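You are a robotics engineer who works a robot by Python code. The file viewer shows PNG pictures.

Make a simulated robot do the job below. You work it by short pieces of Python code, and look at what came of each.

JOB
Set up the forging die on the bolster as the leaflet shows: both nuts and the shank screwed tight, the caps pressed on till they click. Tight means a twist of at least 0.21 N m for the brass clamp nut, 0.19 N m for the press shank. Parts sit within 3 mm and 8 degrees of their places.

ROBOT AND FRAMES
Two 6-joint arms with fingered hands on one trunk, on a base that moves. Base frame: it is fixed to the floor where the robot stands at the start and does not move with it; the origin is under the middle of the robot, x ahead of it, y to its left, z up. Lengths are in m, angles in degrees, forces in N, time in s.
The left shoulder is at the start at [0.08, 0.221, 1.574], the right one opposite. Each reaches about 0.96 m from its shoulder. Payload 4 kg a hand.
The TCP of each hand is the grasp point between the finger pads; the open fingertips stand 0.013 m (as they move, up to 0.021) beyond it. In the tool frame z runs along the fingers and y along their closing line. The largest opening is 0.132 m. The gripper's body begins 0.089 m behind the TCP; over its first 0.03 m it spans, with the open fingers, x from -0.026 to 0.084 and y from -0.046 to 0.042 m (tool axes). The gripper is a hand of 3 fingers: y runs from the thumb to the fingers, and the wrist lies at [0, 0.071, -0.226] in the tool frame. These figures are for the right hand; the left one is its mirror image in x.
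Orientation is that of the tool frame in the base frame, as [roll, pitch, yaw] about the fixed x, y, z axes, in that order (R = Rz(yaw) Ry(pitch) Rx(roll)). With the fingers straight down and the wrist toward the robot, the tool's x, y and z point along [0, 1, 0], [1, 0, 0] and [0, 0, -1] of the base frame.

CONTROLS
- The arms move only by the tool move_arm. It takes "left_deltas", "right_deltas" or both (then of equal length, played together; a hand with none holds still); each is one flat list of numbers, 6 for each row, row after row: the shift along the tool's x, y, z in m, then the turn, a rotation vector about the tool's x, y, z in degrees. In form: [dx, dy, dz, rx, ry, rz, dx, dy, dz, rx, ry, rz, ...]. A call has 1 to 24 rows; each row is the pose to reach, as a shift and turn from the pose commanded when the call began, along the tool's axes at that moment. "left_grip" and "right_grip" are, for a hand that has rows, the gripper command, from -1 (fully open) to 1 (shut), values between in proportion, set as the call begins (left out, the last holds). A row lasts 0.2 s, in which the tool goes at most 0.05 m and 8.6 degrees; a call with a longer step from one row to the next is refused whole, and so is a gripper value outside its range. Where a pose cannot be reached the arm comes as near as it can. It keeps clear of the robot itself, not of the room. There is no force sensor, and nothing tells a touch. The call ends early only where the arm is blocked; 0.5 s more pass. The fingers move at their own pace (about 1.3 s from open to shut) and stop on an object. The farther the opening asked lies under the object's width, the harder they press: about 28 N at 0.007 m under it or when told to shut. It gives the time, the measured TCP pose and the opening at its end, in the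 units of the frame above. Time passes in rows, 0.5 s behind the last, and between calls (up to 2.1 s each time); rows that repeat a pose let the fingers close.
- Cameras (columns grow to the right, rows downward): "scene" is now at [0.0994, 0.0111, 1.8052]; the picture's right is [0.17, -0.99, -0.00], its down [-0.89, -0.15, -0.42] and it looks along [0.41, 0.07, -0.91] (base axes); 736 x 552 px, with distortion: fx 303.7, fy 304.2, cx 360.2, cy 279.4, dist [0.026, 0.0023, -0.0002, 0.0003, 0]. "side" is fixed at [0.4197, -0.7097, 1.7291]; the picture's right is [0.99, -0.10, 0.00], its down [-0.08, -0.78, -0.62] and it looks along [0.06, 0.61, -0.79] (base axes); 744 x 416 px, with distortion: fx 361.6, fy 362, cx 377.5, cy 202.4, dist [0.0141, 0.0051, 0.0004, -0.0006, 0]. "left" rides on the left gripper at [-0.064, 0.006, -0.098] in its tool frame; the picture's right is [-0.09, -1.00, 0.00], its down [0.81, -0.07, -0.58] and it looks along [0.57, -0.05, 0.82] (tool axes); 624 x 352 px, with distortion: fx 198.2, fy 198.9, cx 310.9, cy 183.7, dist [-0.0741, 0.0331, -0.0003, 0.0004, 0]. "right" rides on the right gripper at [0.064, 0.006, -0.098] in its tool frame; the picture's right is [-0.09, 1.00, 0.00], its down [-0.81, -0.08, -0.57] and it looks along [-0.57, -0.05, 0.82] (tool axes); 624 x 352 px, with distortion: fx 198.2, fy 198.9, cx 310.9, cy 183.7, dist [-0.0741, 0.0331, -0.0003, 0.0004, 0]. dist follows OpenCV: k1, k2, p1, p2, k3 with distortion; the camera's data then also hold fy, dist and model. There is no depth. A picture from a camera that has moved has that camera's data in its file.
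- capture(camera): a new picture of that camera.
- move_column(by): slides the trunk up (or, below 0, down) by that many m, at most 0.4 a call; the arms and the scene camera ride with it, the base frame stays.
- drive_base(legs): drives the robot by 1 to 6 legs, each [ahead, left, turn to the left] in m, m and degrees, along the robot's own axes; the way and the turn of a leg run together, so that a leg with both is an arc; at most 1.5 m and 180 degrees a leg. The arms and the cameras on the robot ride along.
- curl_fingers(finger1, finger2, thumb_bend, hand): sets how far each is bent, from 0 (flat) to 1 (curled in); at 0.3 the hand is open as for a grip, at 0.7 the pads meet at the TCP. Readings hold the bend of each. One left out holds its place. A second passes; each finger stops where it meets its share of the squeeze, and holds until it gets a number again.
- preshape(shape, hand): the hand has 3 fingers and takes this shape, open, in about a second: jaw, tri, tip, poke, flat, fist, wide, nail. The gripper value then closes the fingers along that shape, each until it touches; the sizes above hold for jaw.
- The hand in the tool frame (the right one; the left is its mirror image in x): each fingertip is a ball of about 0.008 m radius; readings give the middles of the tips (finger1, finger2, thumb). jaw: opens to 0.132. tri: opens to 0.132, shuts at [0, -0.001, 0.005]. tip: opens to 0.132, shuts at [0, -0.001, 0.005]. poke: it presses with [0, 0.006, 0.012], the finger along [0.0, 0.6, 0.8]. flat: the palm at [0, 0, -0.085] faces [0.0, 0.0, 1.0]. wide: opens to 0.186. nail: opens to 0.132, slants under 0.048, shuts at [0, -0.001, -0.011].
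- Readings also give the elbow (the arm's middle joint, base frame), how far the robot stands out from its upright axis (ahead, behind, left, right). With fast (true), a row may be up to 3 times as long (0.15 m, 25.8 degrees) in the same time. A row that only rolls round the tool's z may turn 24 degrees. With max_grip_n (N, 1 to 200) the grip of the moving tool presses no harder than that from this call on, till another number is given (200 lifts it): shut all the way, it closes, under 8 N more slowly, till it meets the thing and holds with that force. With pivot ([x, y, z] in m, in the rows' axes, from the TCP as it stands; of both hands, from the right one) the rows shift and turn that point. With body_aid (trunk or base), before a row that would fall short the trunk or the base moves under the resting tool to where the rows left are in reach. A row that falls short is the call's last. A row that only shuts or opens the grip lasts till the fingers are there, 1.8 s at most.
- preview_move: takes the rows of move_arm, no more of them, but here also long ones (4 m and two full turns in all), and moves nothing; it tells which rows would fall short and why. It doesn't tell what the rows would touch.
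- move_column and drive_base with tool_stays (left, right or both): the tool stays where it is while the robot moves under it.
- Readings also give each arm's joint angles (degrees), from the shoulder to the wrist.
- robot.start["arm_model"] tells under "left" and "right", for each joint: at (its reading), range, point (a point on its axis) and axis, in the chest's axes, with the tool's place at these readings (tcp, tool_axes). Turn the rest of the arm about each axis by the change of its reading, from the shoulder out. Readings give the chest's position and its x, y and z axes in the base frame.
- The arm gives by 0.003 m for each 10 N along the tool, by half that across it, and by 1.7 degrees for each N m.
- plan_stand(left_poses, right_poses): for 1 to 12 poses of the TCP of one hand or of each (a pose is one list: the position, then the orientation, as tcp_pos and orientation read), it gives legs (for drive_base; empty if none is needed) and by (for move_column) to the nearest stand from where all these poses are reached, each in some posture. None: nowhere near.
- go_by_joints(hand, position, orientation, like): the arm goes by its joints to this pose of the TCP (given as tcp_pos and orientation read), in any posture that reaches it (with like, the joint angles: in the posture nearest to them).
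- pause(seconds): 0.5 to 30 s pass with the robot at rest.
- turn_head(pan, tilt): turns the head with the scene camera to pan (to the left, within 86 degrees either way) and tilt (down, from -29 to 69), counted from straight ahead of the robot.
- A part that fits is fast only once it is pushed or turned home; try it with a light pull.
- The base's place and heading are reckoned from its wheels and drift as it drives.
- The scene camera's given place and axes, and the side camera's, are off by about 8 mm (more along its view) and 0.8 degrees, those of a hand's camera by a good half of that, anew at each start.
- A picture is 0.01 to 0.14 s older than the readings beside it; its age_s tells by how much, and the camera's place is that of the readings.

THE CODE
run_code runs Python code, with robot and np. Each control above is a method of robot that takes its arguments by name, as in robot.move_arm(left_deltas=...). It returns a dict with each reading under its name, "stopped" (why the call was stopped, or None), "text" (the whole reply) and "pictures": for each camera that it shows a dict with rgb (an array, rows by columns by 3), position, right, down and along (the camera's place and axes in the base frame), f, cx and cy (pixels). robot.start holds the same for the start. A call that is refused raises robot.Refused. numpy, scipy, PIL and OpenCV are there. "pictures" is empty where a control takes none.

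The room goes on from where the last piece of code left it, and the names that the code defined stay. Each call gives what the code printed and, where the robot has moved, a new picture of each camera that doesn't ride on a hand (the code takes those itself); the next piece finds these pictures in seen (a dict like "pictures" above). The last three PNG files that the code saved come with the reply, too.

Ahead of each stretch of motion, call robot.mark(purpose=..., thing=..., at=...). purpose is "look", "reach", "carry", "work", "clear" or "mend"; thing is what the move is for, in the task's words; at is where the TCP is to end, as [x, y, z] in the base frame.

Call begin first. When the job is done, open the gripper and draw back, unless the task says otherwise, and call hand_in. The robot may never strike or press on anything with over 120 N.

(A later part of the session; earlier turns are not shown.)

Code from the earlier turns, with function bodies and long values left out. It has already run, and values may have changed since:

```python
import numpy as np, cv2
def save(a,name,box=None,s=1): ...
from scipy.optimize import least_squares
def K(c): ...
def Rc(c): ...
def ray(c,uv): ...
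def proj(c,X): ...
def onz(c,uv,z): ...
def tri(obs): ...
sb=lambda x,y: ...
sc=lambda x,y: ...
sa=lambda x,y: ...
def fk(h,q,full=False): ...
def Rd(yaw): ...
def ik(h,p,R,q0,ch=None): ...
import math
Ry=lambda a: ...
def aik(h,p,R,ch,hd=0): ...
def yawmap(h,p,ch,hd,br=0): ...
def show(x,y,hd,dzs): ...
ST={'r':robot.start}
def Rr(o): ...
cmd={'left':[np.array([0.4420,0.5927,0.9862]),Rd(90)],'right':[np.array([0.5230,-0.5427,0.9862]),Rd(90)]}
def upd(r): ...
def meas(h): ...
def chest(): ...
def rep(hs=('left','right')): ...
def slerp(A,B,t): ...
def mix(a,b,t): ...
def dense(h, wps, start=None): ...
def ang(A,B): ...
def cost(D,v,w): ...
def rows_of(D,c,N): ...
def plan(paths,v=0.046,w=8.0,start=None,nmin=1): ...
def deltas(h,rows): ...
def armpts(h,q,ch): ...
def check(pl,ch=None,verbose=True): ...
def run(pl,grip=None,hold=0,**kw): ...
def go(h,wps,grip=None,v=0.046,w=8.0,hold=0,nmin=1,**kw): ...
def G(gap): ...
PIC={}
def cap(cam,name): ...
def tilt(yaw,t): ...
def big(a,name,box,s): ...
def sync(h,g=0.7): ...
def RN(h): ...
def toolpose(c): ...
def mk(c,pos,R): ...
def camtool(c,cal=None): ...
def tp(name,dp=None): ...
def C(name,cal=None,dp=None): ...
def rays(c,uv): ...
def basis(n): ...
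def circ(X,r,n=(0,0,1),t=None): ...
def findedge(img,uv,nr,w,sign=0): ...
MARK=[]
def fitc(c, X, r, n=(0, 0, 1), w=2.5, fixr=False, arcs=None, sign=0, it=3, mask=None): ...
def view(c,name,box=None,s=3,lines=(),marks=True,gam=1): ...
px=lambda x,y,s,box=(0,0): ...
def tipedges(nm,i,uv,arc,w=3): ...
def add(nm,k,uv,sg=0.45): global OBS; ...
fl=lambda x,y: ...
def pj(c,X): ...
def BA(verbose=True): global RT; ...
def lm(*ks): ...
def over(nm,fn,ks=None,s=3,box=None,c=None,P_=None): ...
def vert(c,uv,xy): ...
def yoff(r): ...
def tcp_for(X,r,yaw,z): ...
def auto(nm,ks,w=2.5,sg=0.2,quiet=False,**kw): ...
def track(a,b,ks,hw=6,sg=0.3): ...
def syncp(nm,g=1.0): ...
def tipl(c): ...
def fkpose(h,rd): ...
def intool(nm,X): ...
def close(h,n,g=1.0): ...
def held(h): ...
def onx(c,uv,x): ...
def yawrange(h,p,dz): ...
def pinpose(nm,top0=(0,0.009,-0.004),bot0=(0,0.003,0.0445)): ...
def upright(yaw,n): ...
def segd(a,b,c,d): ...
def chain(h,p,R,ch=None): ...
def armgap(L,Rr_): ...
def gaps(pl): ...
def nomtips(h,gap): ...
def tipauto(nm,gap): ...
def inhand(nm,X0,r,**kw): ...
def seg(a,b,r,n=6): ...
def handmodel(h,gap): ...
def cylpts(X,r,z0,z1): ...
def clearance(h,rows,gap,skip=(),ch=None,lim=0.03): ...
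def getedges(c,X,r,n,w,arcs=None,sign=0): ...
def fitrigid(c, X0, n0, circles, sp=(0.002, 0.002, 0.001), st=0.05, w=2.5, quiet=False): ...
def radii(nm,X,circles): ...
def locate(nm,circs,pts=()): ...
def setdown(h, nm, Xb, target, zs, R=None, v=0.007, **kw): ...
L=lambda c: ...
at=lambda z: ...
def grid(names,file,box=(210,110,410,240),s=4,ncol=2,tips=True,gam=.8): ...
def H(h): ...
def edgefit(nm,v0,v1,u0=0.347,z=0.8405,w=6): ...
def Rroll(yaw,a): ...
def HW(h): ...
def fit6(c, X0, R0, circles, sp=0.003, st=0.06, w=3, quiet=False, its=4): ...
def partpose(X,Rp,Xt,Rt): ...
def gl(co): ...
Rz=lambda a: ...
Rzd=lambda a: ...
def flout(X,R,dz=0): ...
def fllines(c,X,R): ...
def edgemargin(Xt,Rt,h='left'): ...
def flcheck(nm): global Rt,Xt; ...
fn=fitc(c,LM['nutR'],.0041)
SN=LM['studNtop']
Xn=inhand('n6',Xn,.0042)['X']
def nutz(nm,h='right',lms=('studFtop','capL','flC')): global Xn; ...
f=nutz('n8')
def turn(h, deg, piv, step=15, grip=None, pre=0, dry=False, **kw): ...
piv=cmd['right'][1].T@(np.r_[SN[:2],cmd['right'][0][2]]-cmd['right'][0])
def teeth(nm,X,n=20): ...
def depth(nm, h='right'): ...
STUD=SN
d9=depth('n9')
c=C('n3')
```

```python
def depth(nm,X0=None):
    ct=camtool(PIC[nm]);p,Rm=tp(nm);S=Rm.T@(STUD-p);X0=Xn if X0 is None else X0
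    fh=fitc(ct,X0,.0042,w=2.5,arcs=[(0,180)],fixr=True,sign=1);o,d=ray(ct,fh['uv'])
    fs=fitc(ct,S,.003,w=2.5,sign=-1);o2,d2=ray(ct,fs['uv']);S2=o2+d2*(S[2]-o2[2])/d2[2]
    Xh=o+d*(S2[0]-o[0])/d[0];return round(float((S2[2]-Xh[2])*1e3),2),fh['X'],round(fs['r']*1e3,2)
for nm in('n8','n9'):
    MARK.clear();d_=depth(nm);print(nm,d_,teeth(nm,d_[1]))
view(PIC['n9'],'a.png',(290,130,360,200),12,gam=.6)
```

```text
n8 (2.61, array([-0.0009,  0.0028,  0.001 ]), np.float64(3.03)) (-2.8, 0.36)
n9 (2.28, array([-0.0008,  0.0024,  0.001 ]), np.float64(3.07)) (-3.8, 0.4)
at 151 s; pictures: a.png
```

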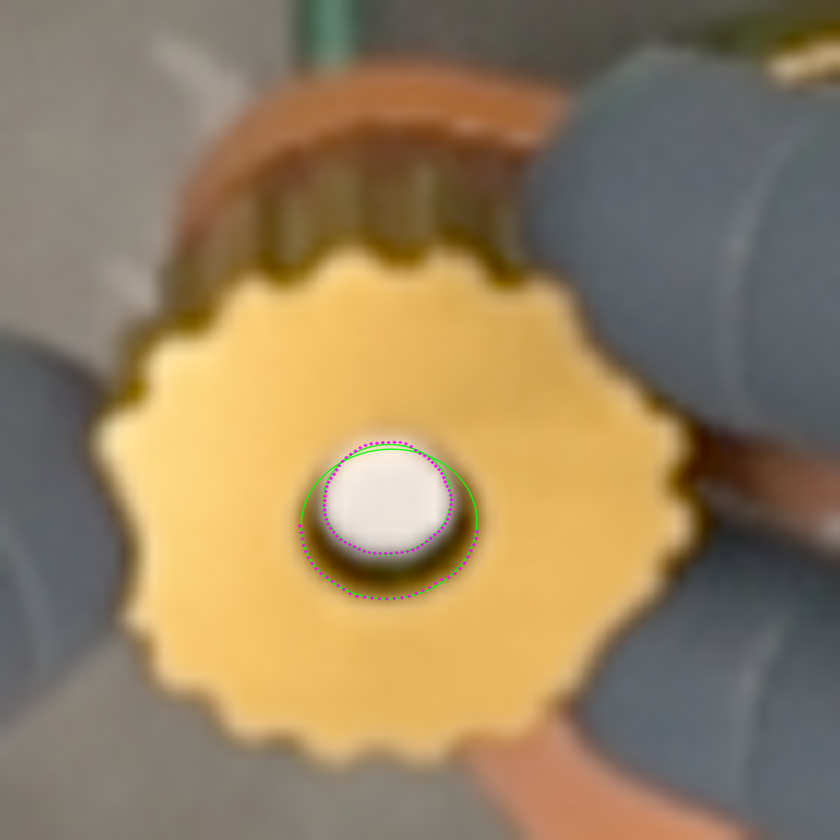

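```python
def turn(h,deg,piv,step=15,grip=None,pre=0,dry=False,dz=0.0,**kw):
    # roll about the tool's z through piv (tool frame); positive = clockwise from above; dz (down) is taken in the first row
    n=math.ceil(abs(deg)/step)+1;wt=np.ones(n);wt[0]=.5;wt[-1]=.5
    if n<3: wt[:]=1
    A=[0.0]*pre+list(np.cumsum(wt)/wt.sum()*deg)
    a={h+'_deltas':[x for t in A for x in (0,0,float(dz),0,0,float(t))],'pivot':[float(piv[0]),float(piv[1]),0.0]}
    p,R=cmd[h];P=p+R@[piv[0],piv[1],dz];rows=[(P-R@Rzd(t)@[piv[0],piv[1],0],R@Rzd(t)) for t in A]
    if dry: check({h:rows});return robot.preview_move(**a)['text']
    if grip is not None: a[h+'_grip']=float(grip)
    r=robot.move_arm(**a,**kw);cmd[h]=[rows[-1][0].copy(),rows[-1][1].copy()];upd(r)
    if r['stopped']: print('STOPPED',r['text'][:600])
    rep(h);return r
print(turn('right',180,piv,dry=True,dz=.001)[:300])
turn('right',180,piv,dz=.001,grip=1.0,max_grip_n=200);HW('right');print(ST['r']['right_fingertips'])
cap('right','n10');view(C('n10'),'a.png',s=2,gam=.8);grid(['n9','n10'],'b.png',tips=False,box=(270,120,380,220),s=8)
```

```text
right 13 rows; margins [2, 2, 3, 5, 9, 14, 21, 29, 38, 47, 48, 30, 20] max jump 18 end q [-39.   7.   0.  80.  17. -49. 152.] elbow z min 1.215
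every row is in reach
right fingertips at the last pose, as now bent (base frame): [[0.441, 0.089, 0.925], [0.42, 0.1, 0.926], [0.448, 0.124, 0.926]]
right t 154.2 pos [0.4396 0.1099 0.931 ] err mm [0.6 0.  1.5] rot [0.27 0.07 0.3 ] gap 0.02 q [-39.7, 6.5, 0.0, 80.2, 17.5, -49.6, 152.5] chest z 1.5835 stopped None
right tips above bench [85.2 85.8 87.3] y [ 16.2  17.8 -15.9] gap 0.02
[[0.0126, 0.0162, 0.0047], [-0.0119, 0.0178, 0.0042], [0.0005, -0.0159, 0.0028]]
at 154 s; pictures: scene, side, a.png, b.png
```

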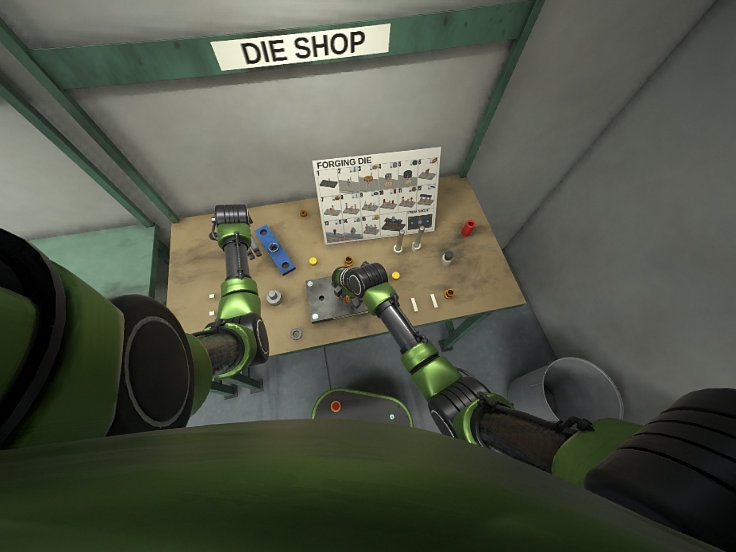

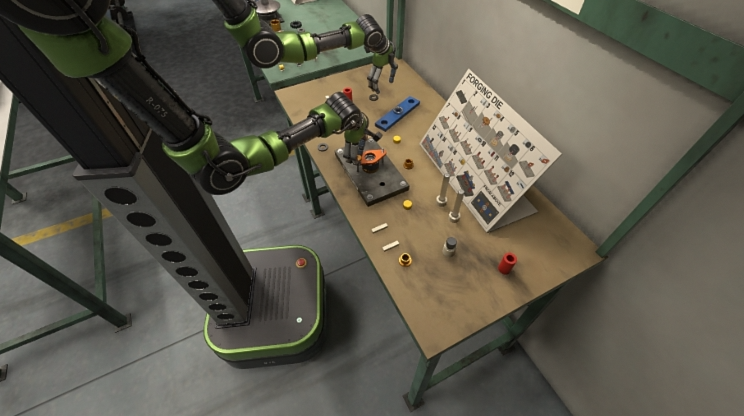

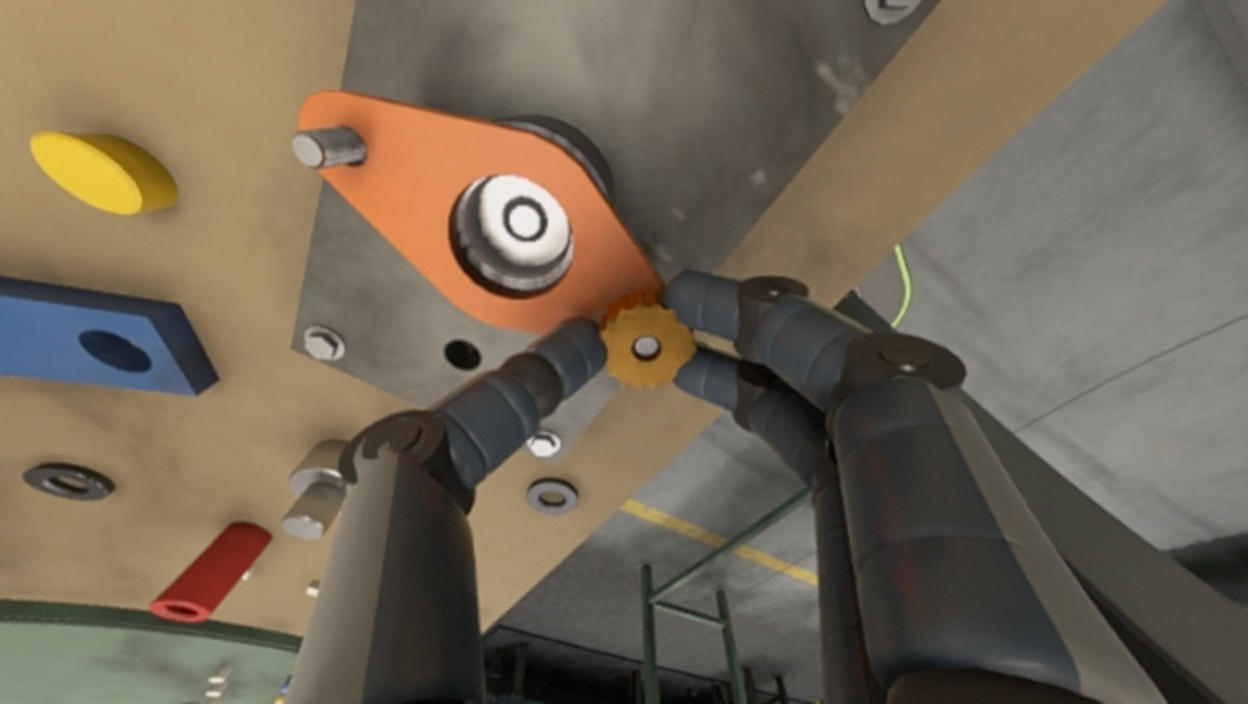

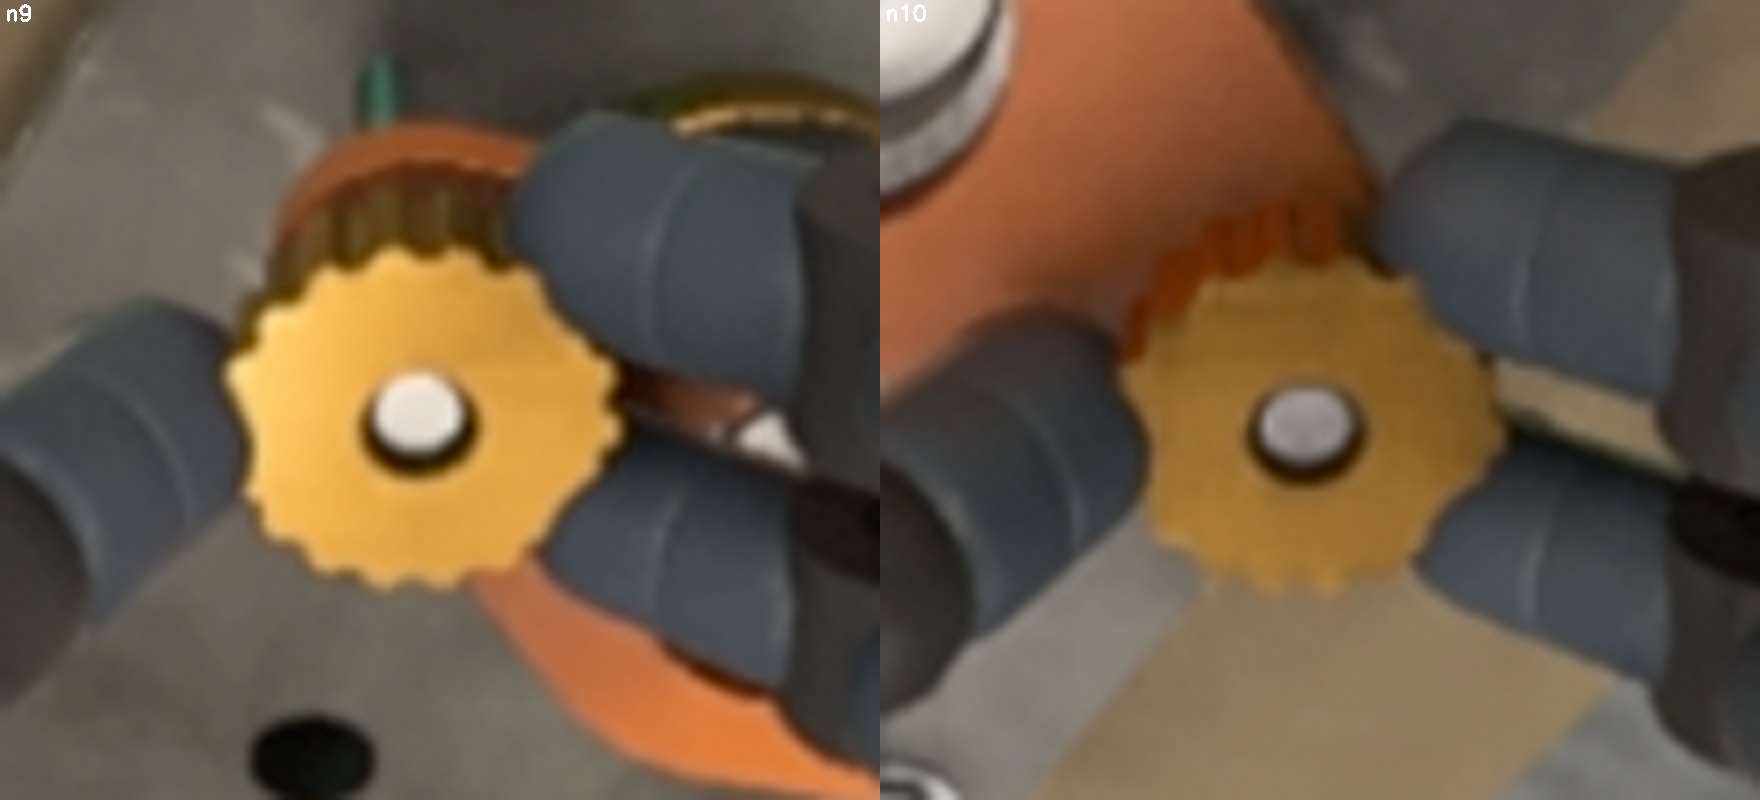

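```python
locate('n10',['holeL','capL','flC','studFtop','washerN'])
for nm in('n8','n9','n10'):
    MARK.clear();d_=depth(nm);p,Rm=tp(nm);ct=camtool(PIC[nm]);o,dd=ray(ct,proj(ct,d_[1])[0]);S=Rm.T@(STUD-p);Xh=o+dd*(S[0]-o[0])/dd[0]
    print(nm,d_,teeth(nm,d_[1]),'tcp z',p[2].round(4),'nut top by axis',(p+Rm@Xh).round(4))
view(PIC['n10'],'a.png',(290,130,360,200),12,gam=.6)
c=C('leaf1');view(c,'b.png',s=3,gam=.9)
```

```text
n10 holeL d mm [0.4 0.6] r 9.02 med 0.05 n 72
n10 capL d mm [0.5 0.1] r 13.58 med 0.1 n 72
n10 flC d mm [0.4 0.4] r 17.98 med 0.12 n 69
n10 studFtop d mm [0.5 0.2] r 3.01 med 0.06 n 72
n10 washerN d mm [-0.4  1.3] r 10.0 med 0.2 n 72
tp-cmd mm [ 0.3 -0.1  1.2] [0.26 0.11 0.31]
n8 (2.6, array([-0.0009,  0.0028,  0.001 ]), np.float64(3.03)) (-2.8, 0.36) tcp z 0.9324 nut top by axis [0.4375 0.1078 0.9322]
n9 (2.28, array([-0.0008,  0.0024,  0.001 ]), np.float64(3.07)) (-3.8, 0.4) tcp z 0.9317 nut top by axis [0.4375 0.108  0.9325]
n10 (1.74, array([-0.0015,  0.0029,  0.001 ]), np.float64(3.03)) (-3.4, 0.5) tcp z 0.9306 nut top by axis [0.4373 0.1075 0.9312]
at 154 s; pictures: a.png, b.png
```

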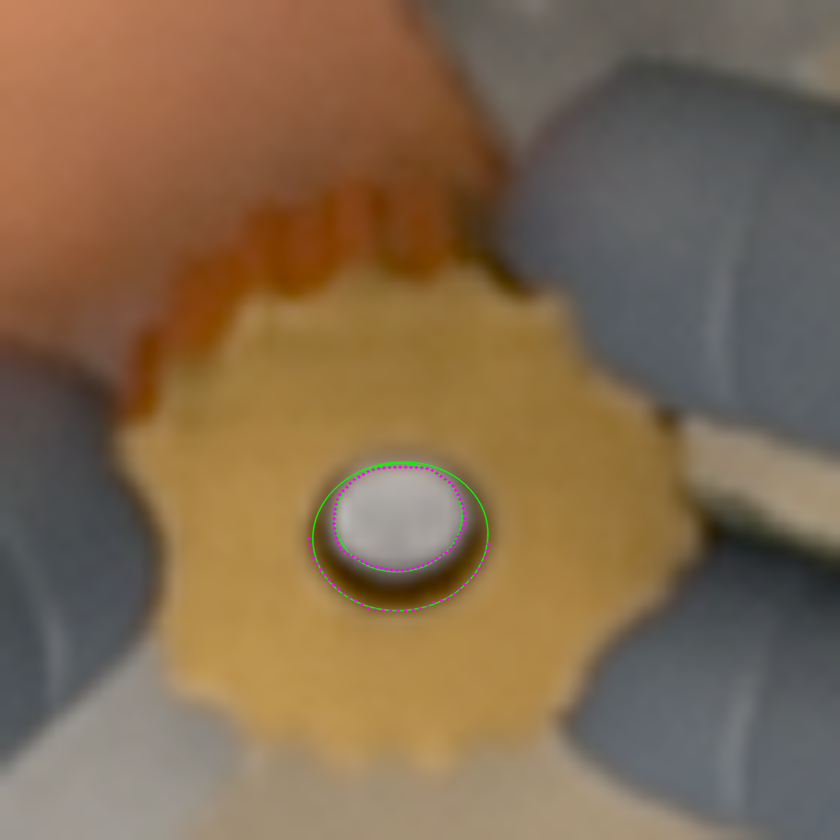

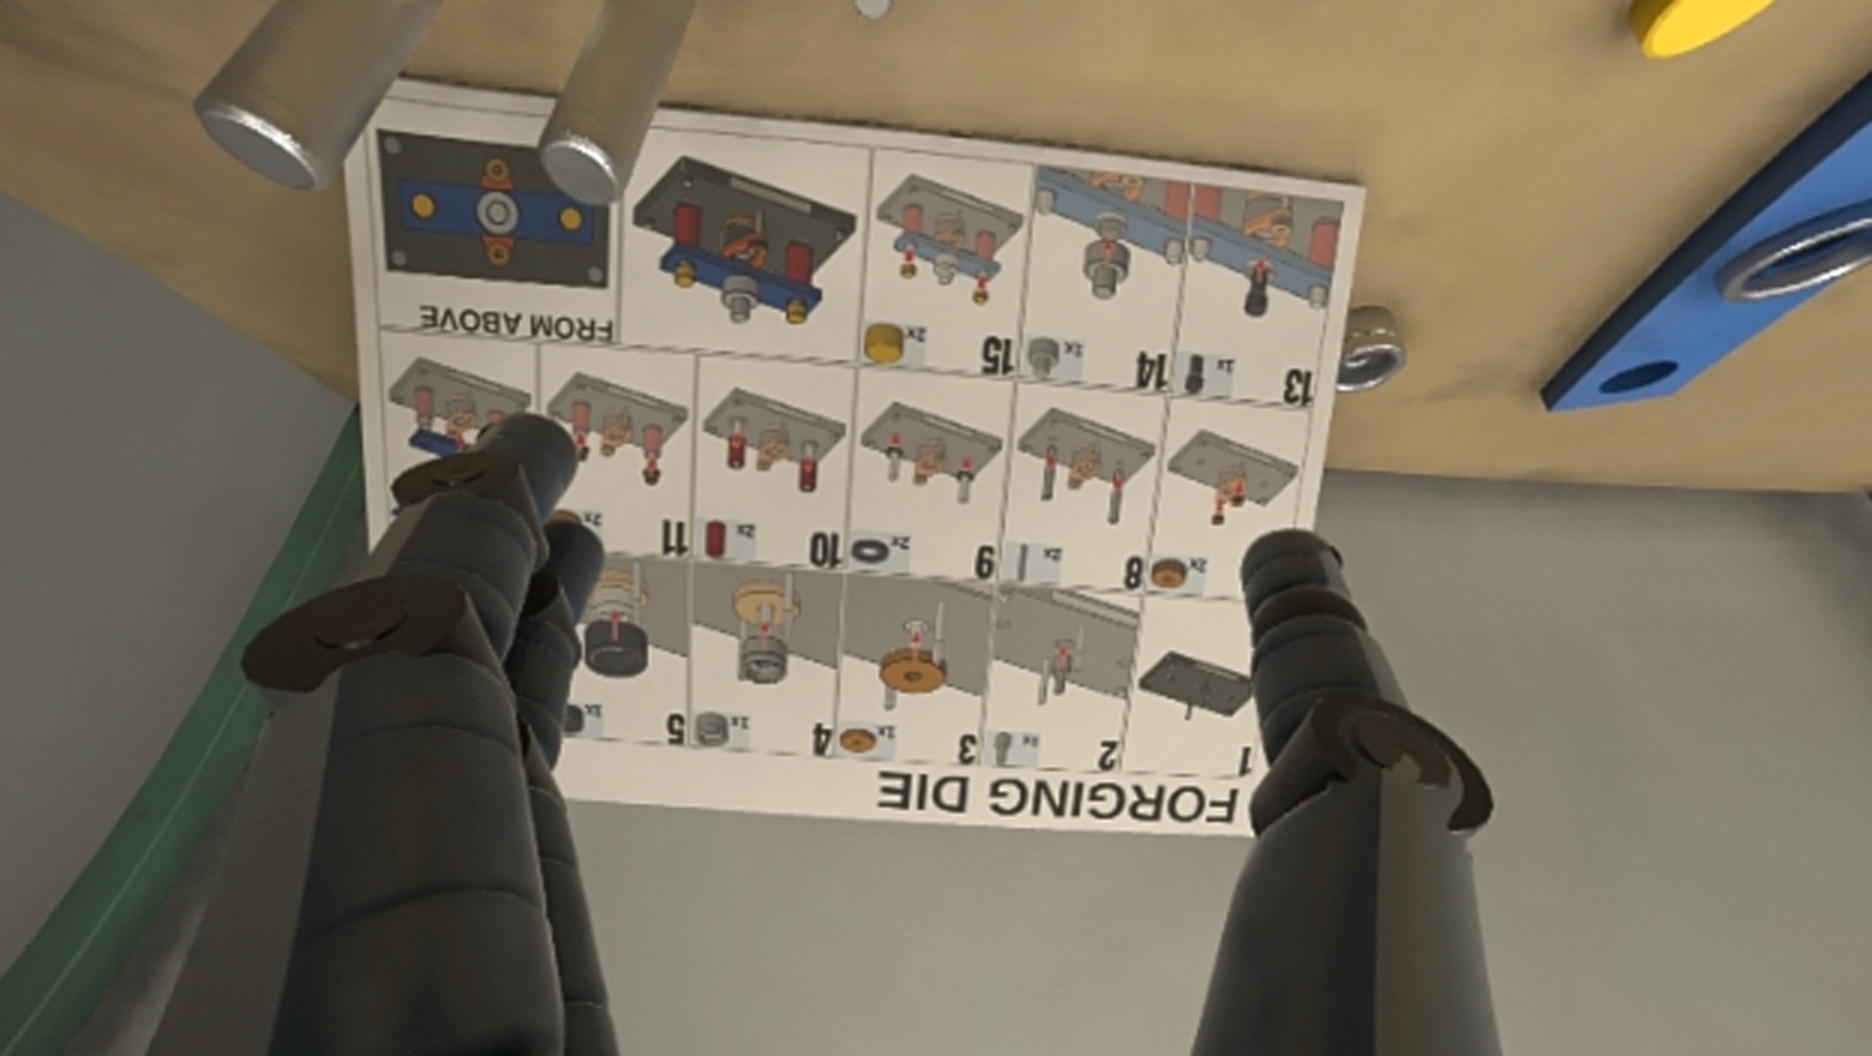

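```python
def rollrows(h,A,Z,piv,grip=None,**kw):
    a={h+'_deltas':[x for t,z in zip(A,Z) for x in (0,0,float(z),0,0,float(t))],'pivot':[float(piv[0]),float(piv[1]),0.0]}
    p,R=cmd[h];P=p+R@[piv[0],piv[1],Z[-1]]
    if grip is not None: a[h+'_grip']=float(grip)
    r=robot.move_arm(**a,**kw);cmd[h]=[P-R@Rzd(A[-1])@[piv[0],piv[1],0],R@Rzd(A[-1])];upd(r)
    if r['stopped']: print('STOPPED',r['text'][:600])
    return r
def back(h,deg,piv,gap,up=0.003,dz=0.0,step=22):
    n=math.ceil((deg-16)/step);A=[0,-8]+list(-8-np.arange(1,n+1)/n*(deg-16))+[-deg];Z=[0]+[-up]*(n+1)+[dz]
    r=rollrows(h,A,Z,piv,G(gap));return r
def stroke(h,deg,piv,step=20,n=200):
    k=math.ceil(deg/step)+1;wt=np.ones(k);wt[0]=wt[-1]=.5;A=[0]+list(np.cumsum(wt)/wt.sum()*deg)
    r=rollrows(h,A,[0]*len(A),piv,1.0,max_grip_n=n);rep(h);return r
def nutstate(nm,X0=None):
    global Xn
    MARK.clear();d_=depth(nm,X0);Xn=d_[1];print(nm,'depth',d_[0],'in hand',(d_[1]*1e3).round(1),'teeth',teeth(nm,d_[1]));MARK.clear()
piv=np.array([-0.0003,0.0022])
back('right',330,piv,0.042);rep('right');HW('right');cap('right','n11')
stroke('right',330,piv);HW('right');cap('right','n12')
nutstate('n11');nutstate('n12')
grid(['n11','n12'],'b.png',tips=False,box=(270,120,380,220),s=8)
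```

```text
right t 159.2 pos [0.4416 0.1085 0.9293] err mm [ 1.9 -0.5 -0.2] rot [-0.09 -0.05  0.5 ] gap 0.0412 q [-44.7, 6.3, 0.0, 80.2, -12.5, -48.1, -160.7] chest z 1.5834 stopped None
right tips above bench [82.8 84.2 83.8] y [ 28.9  29.1 -30.5] gap 0.0412
right t 164.2 pos [0.4389 0.1103 0.928 ] err mm [-0.1  0.4 -1.5] rot [0.15 0.26 0.2 ] gap 0.0186 q [-39.8, 6.6, 0.0, 79.7, 17.4, -49.4, 152.7] chest z 1.5836 stopped None
right tips above bench [81.4 81.7 83.5] y [ 16.7  17.6 -16.2] gap 0.0186
n11 depth 1.89 in hand [-2.5  3.4  1. ] teeth (5.0, 0.39)
n12 depth 0.92 in hand [-2.2  3.2  1. ] teeth (0.5, 0.35)
at 164 s; pictures: scene, side, b.png
```

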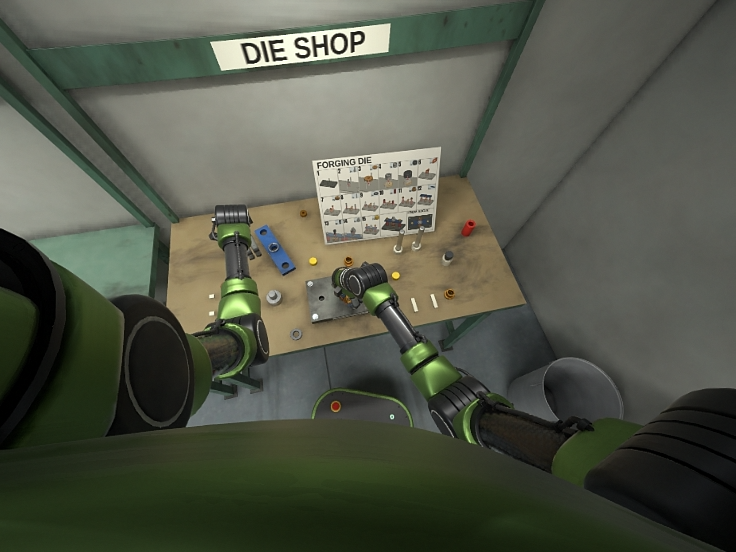

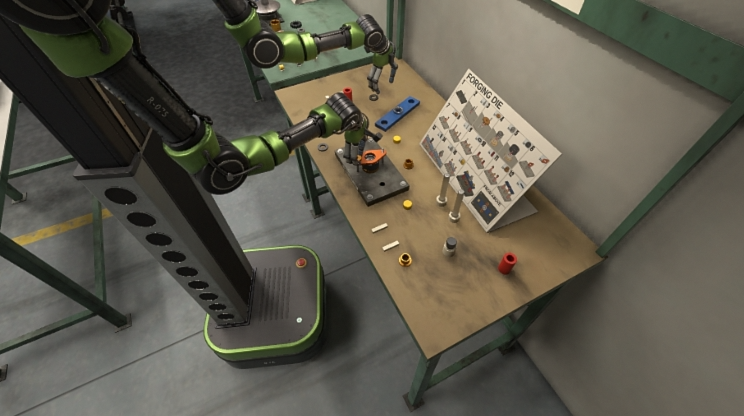

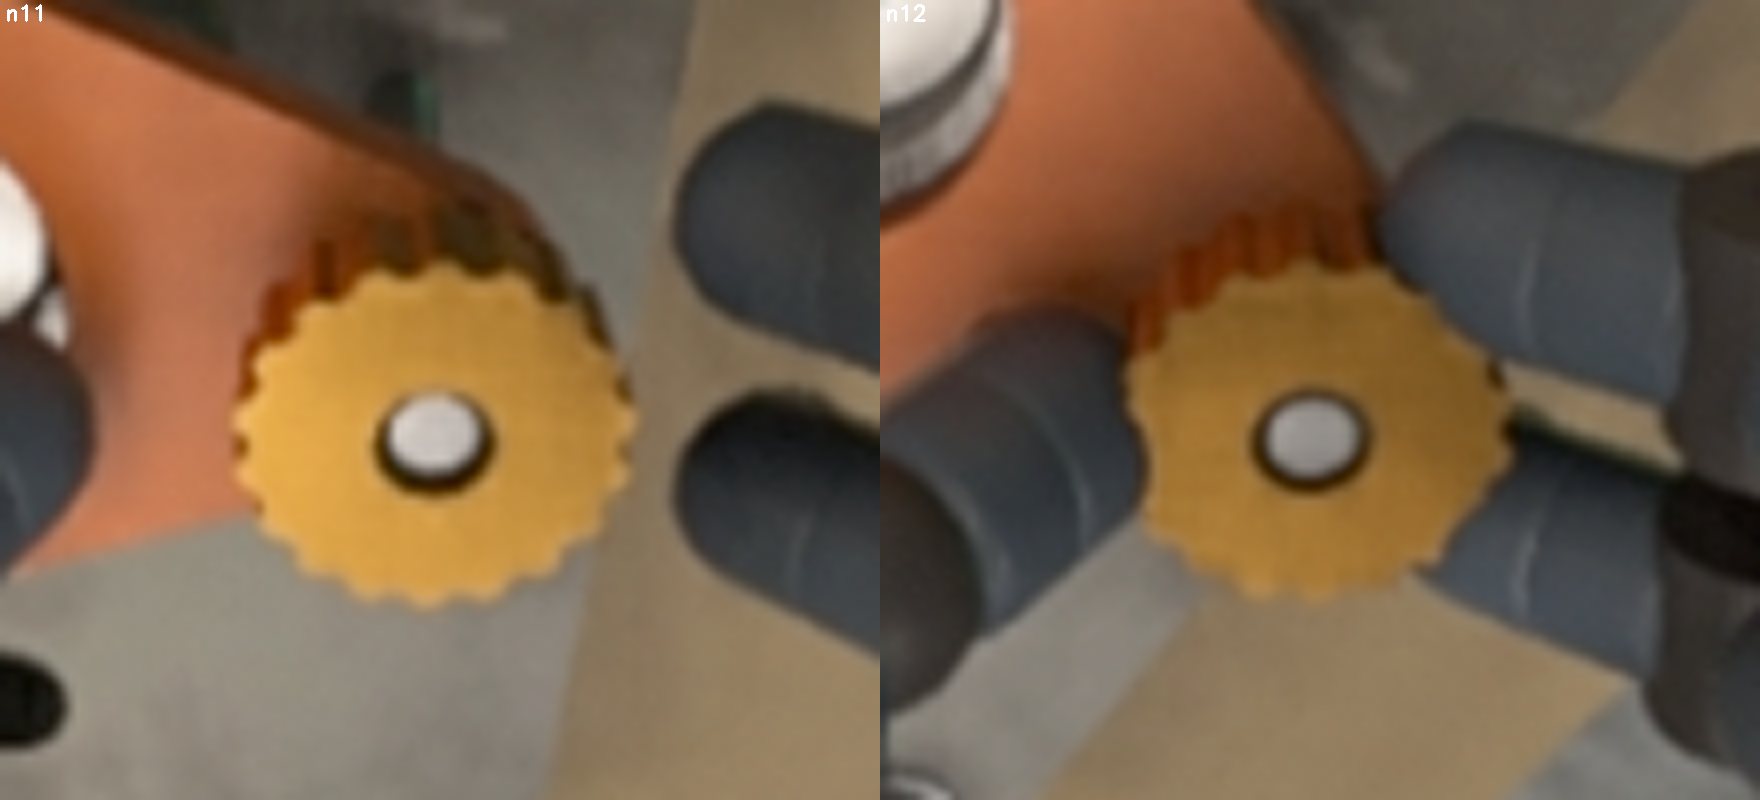

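```python
back('right',330,piv,0.042,dz=.001);rep('right');cap('right','n13')
stroke('right',330,piv);HW('right');print(ST['r']['right_fingertips']);cap('right','n14')
nutstate('n13');nutstate('n14')
grid(['n13','n14'],'b.png',tips=False,box=(270,120,380,220),s=8)
```

```text
right t 169.2 pos [0.4401 0.1095 0.9273] err mm [ 0.4  0.5 -1.2] rot [-0.29  0.3   0.2 ] gap 0.0432 q [-44.7, 6.3, 0.0, 80.2, -12.3, -48.3, -160.7] chest z 1.5821 stopped None
right t 174.8 pos [0.439  0.1101 0.9278] err mm [ 0.   0.2 -0.7] rot [ 0.2   0.35 -0.1 ] gap 0.0198 q [-39.7, 6.5, 0.0, 79.7, 17.4, -49.4, 152.9] chest z 1.5821 stopped None
right tips above bench [81.8 81.9 83.9] y [ 15.7  15.7 -16.9] gap 0.0198
[[0.0121, 0.0157, 0.0049], [-0.0125, 0.0157, 0.005], [0.0006, -0.0169, 0.0029]]
n13 depth 0.73 in hand [-1.4  2.6  1. ] teeth (-7.8, 0.4)
n14 depth 0.26 in hand [-1.6  2.1  1. ] teeth (6.7, 0.37)
at 175 s; pictures: scene, side, b.png
```

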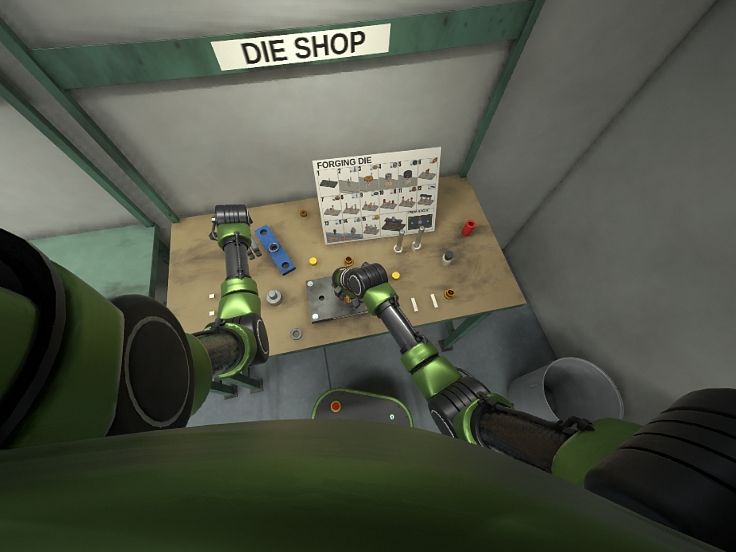

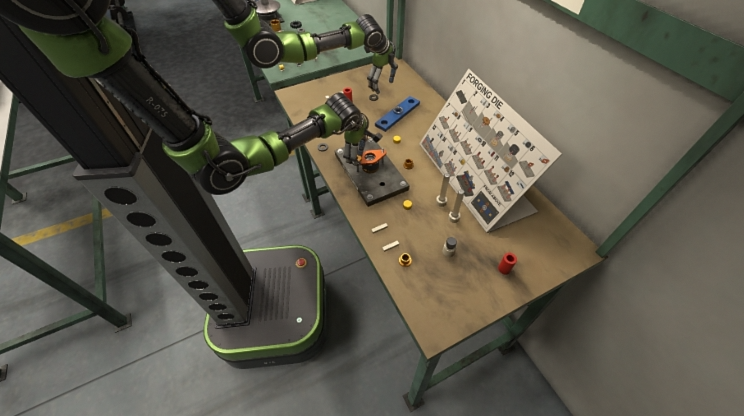

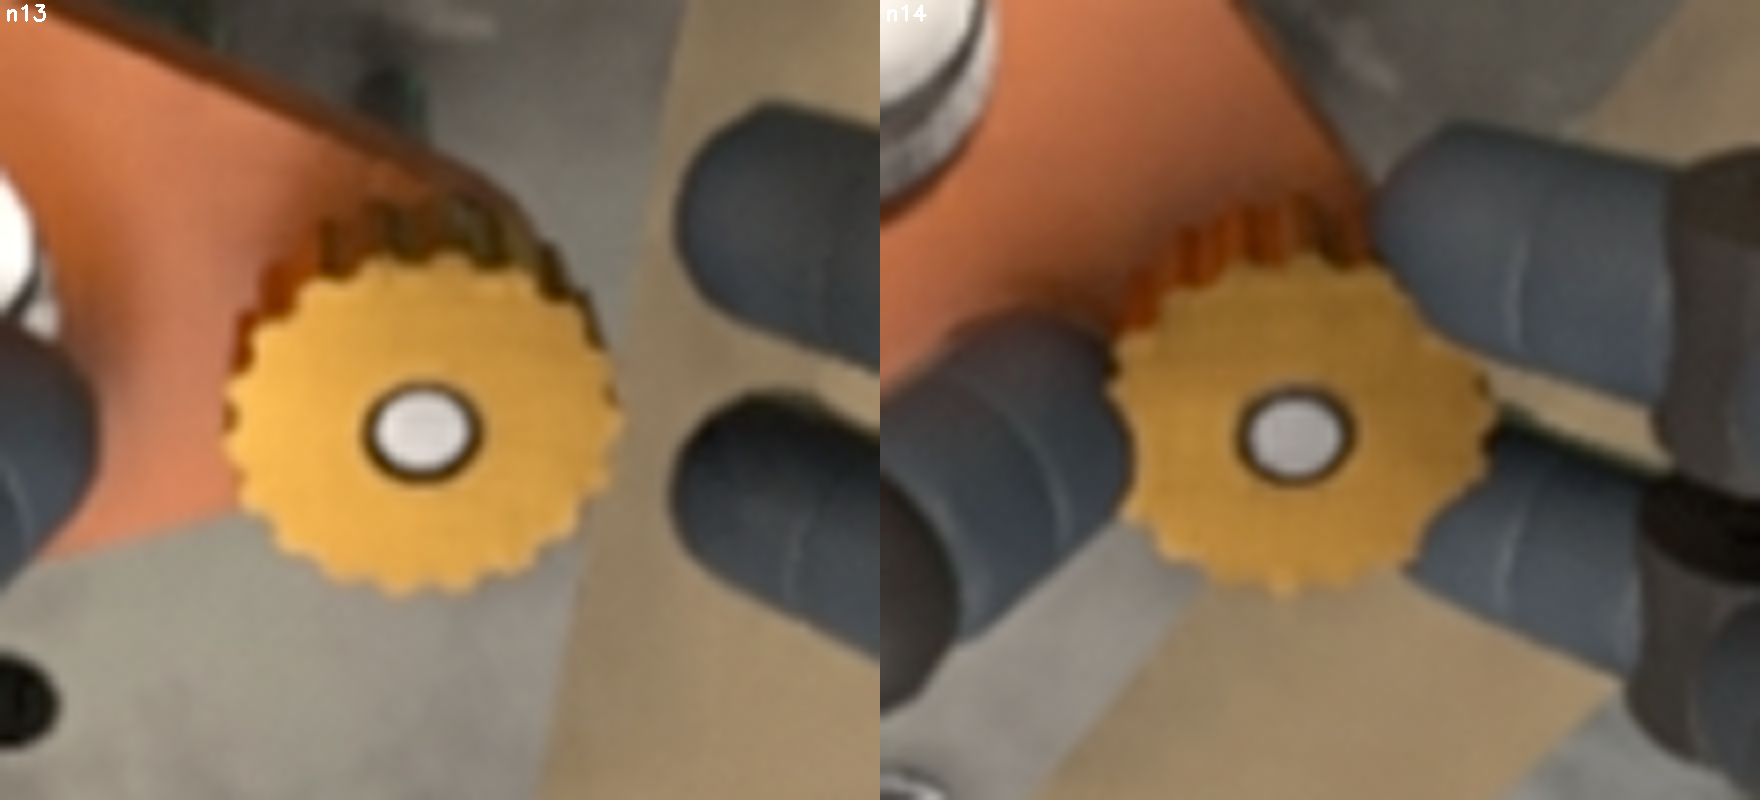

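```python
back('right',330,piv,0.042,dz=.0004);rep('right');cap('right','n15')
stroke('right',330,piv);HW('right');print(ST['r']['right_fingertips']);cap('right','n16')
nutstate('n15');nutstate('n16')
grid(['n15','n16'],'b.png',tips=False,box=(270,120,380,220),s=8)
```

```text
right t 179.9 pos [0.4409 0.1093 0.9288] err mm [1.2 0.3 0.7] rot [-0.15  0.26  0.1 ] gap 0.0422 q [-44.7, 6.3, 0.0, 80.0, -12.6, -48.2, -160.2] chest z 1.5821 stopped None
right t 186.0 pos [0.4376 0.1116 0.9282] err mm [-1.4  1.7  0.1] rot [-0.21  0.24  0.3 ] gap 0.0204 q [-39.9, 6.6, 0.0, 79.6, 17.1, -49.4, 152.7] chest z 1.5821 stopped None
right tips above bench [82.1 83.7 83.9] y [ 15.5  15.6 -16.9] gap 0.0204
[[0.0121, 0.0155, 0.0052], [-0.0122, 0.0156, 0.0036], [-0.0004, -0.0169, 0.0032]]
n15 depth 0.19 in hand [-1.1  2.6  1. ] teeth (-2.1, 0.39)
n16 depth -0.22 in hand [-1.7  2.5  1. ] teeth (-6.9, 0.23)
at 186 s; pictures: scene, side, b.png
```

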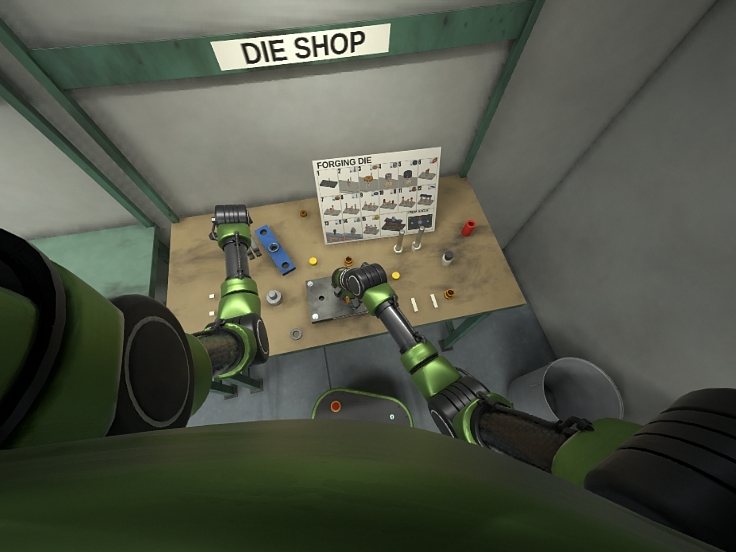

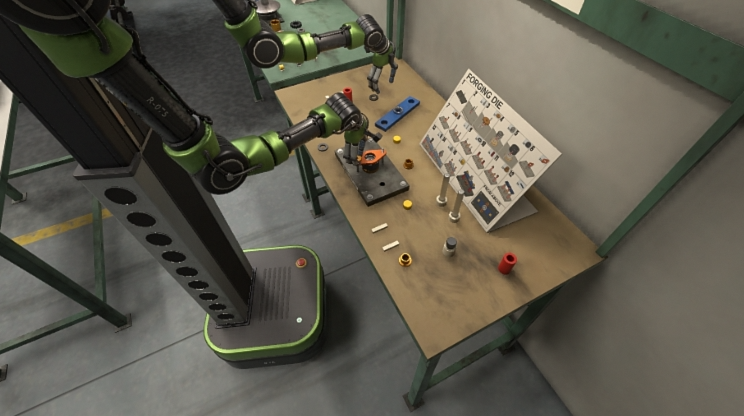

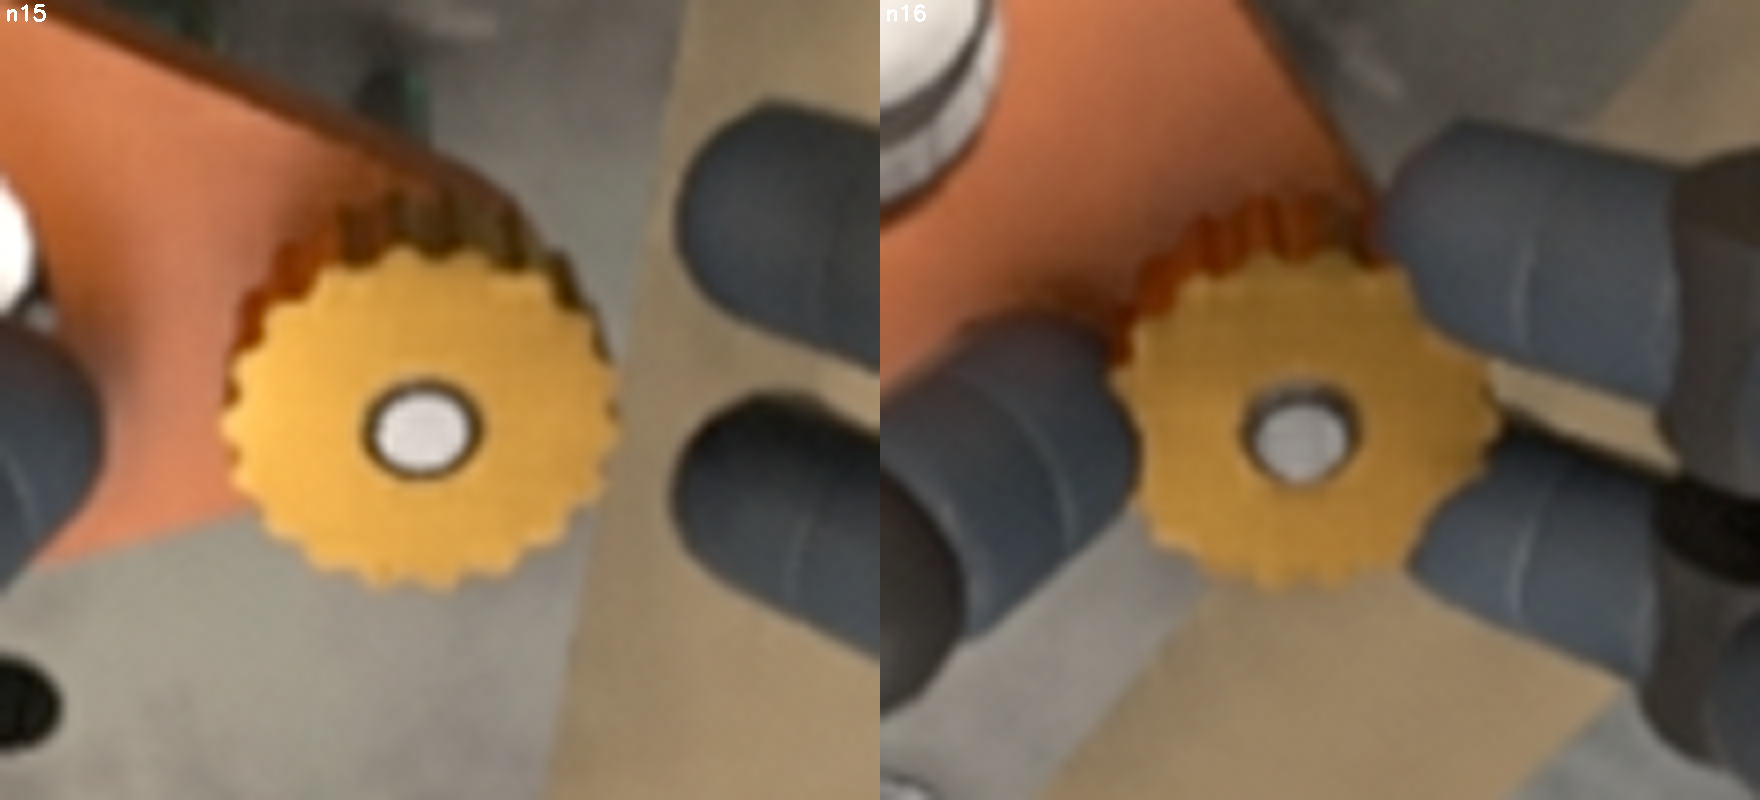

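```python
def depth2(nm,X0=None,show=False):
    # nut top (from its rim's teeth) against the stud's tip
    ct=camtool(PIC[nm]);p,Rm=tp(nm);S=Rm.T@(STUD-p);a=PIC[nm]['rgb'].astype(float)
    fs=fitc(ct,S,.003,w=2.5,sign=-1);o,d2=ray(ct,fs['uv']);S2=o+d2*(S[2]-o[2])/d2[2]
    X=S2.copy();t=np.radians(np.r_[np.arange(-27,27,1.5),np.arange(153,207,1.5)]);cs=np.c_[np.cos(t),np.sin(t),0*t];r=.0132
    for it in range(4):
        uv=proj(ct,X+r*cs);nr=proj(ct,X+(r+.001)*cs)-uv;sc=np.linalg.norm(nr,axis=1);nr/=sc[:,None]
        e,ok,st=findedge(ct['rgb'],uv,nr,3.0 if it==0 else 2,0)
        f=lambda x:((pj(ct,X+[0,0,x[0]]+(r+x[1])*cs)-e)*nr).sum(1)[ok]
        x=least_squares(f,[0,0],loss='soft_l1',f_scale=.6,x_scale=1e-3).x;X=X+[0,0,x[0]];r+=x[1]
    MARK.append((proj(ct,circ(X,r)),e[ok]))
    return round(float((S2[2]-X[2])*1e3),2),round(r*1e3,2),X
for nm in('n8','n9','n10','n11','n12','n13','n14','n15','n16'):
    MARK.clear();d_=depth2(nm);print(nm,d_[:2],(d_[2]*1e3).round(1),teeth(nm,d_[2]))
view(PIC['n16'],'a.png',(290,130,360,200),12,gam=.6)
```

```text
n8 (2.47, np.float64(13.68)) [-0.4  2.8  0.4] (-2.7, 0.37)
n9 (2.18, np.float64(13.68)) [-0.1  2.5 -0.1] (-3.8, 0.4)
n10 (1.58, np.float64(13.55)) [-0.5  2.9 -0.5] (-3.4, 0.5)
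n11 (1.63, np.float64(13.74)) [-0.9  3.5 -1.2] (5.3, 0.41)
n12 (0.68, np.float64(13.64)) [-0.2  3.3 -2. ] (0.8, 0.34)
n13 (0.55, np.float64(13.51)) [ 0.2  2.6 -1.4] (-7.7, 0.4)
n14 (-0.32, np.float64(13.45)) [-0.   2.1 -0.9] (6.9, 0.38)
n15 (-0.3, np.float64(13.71)) [-0.1  2.7 -0.1] (-2.0, 0.43)
n16 (-1.41, np.float64(13.58)) [-0.4  2.5  0.1] (-6.8, 0.29)
at 186 s; pictures: a.png
```

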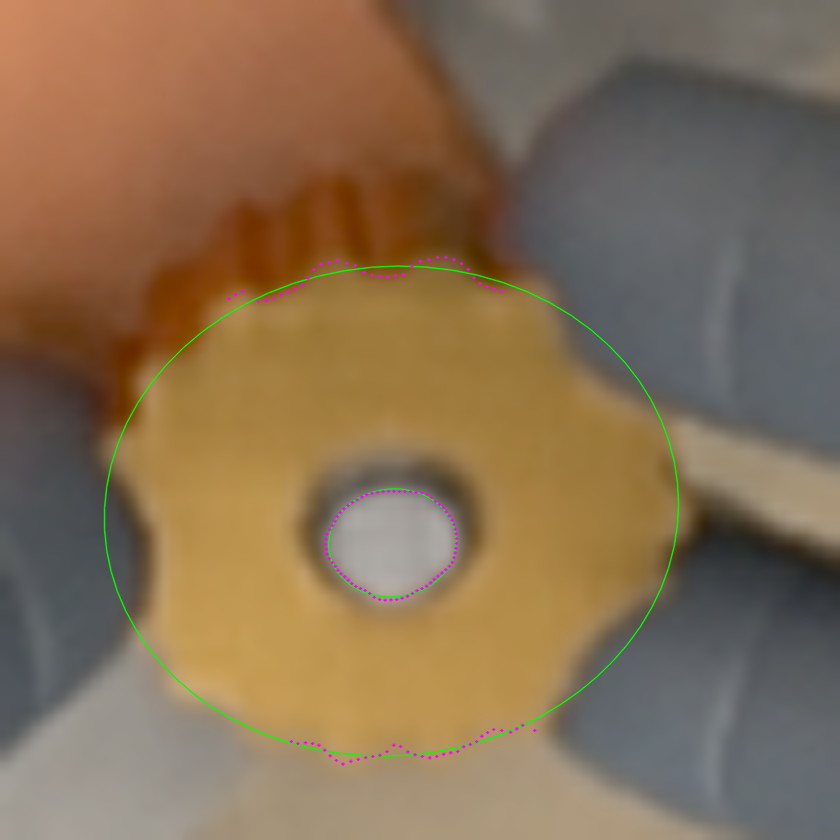

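```python
def nutstate(nm):
    MARK.clear();d_=depth2(nm);print(nm,'depth',d_[0],'in hand',(d_[2]*1e3).round(1),'teeth',teeth(nm,d_[2]));MARK.clear()
back('right',330,piv,0.042,dz=.0003);rep('right');cap('right','n17')
stroke('right',225,piv);HW('right');print(ST['r']['right_fingertips']);cap('right','n18')
nutstate('n17');nutstate('n18')
grid(['n17','n18'],'b.png',tips=False,box=(270,120,380,220),s=8)
```

```text
right t 191.7 pos [0.4397 0.1085 0.928 ] err mm [ 0.  -0.5  0.2] rot [-0.2   0.35  0.2 ] gap 0.0429 q [-44.6, 6.3, 0.0, 80.2, -12.3, -48.3, -160.7] chest z 1.5821 stopped None
right t 195.8 pos [0.4353 0.1084 0.926 ] err mm [-0.3 -0.6 -1.8] rot [-0.5   0.44  0.3 ] gap 0.0217 q [-36.5, 25.9, 0.0, 52.1, 30.8, -104.0, 51.9] chest z 1.5834 stopped None
right tips above bench [80.5 80.7 83. ] y [ 15.9  17.4 -16.1] gap 0.0217
[[0.0128, 0.0159, 0.0043], [-0.0123, 0.0174, 0.0043], [-0.0002, -0.0161, 0.0021]]
n17 depth -1.29 in hand [-0.9  2.   0.5] teeth (1.7, 0.4)
n18 depth -2.76 in hand [-0.5  2.7  0.3] teeth (-4.0, 0.42)
at 196 s; pictures: scene, side, b.png
```

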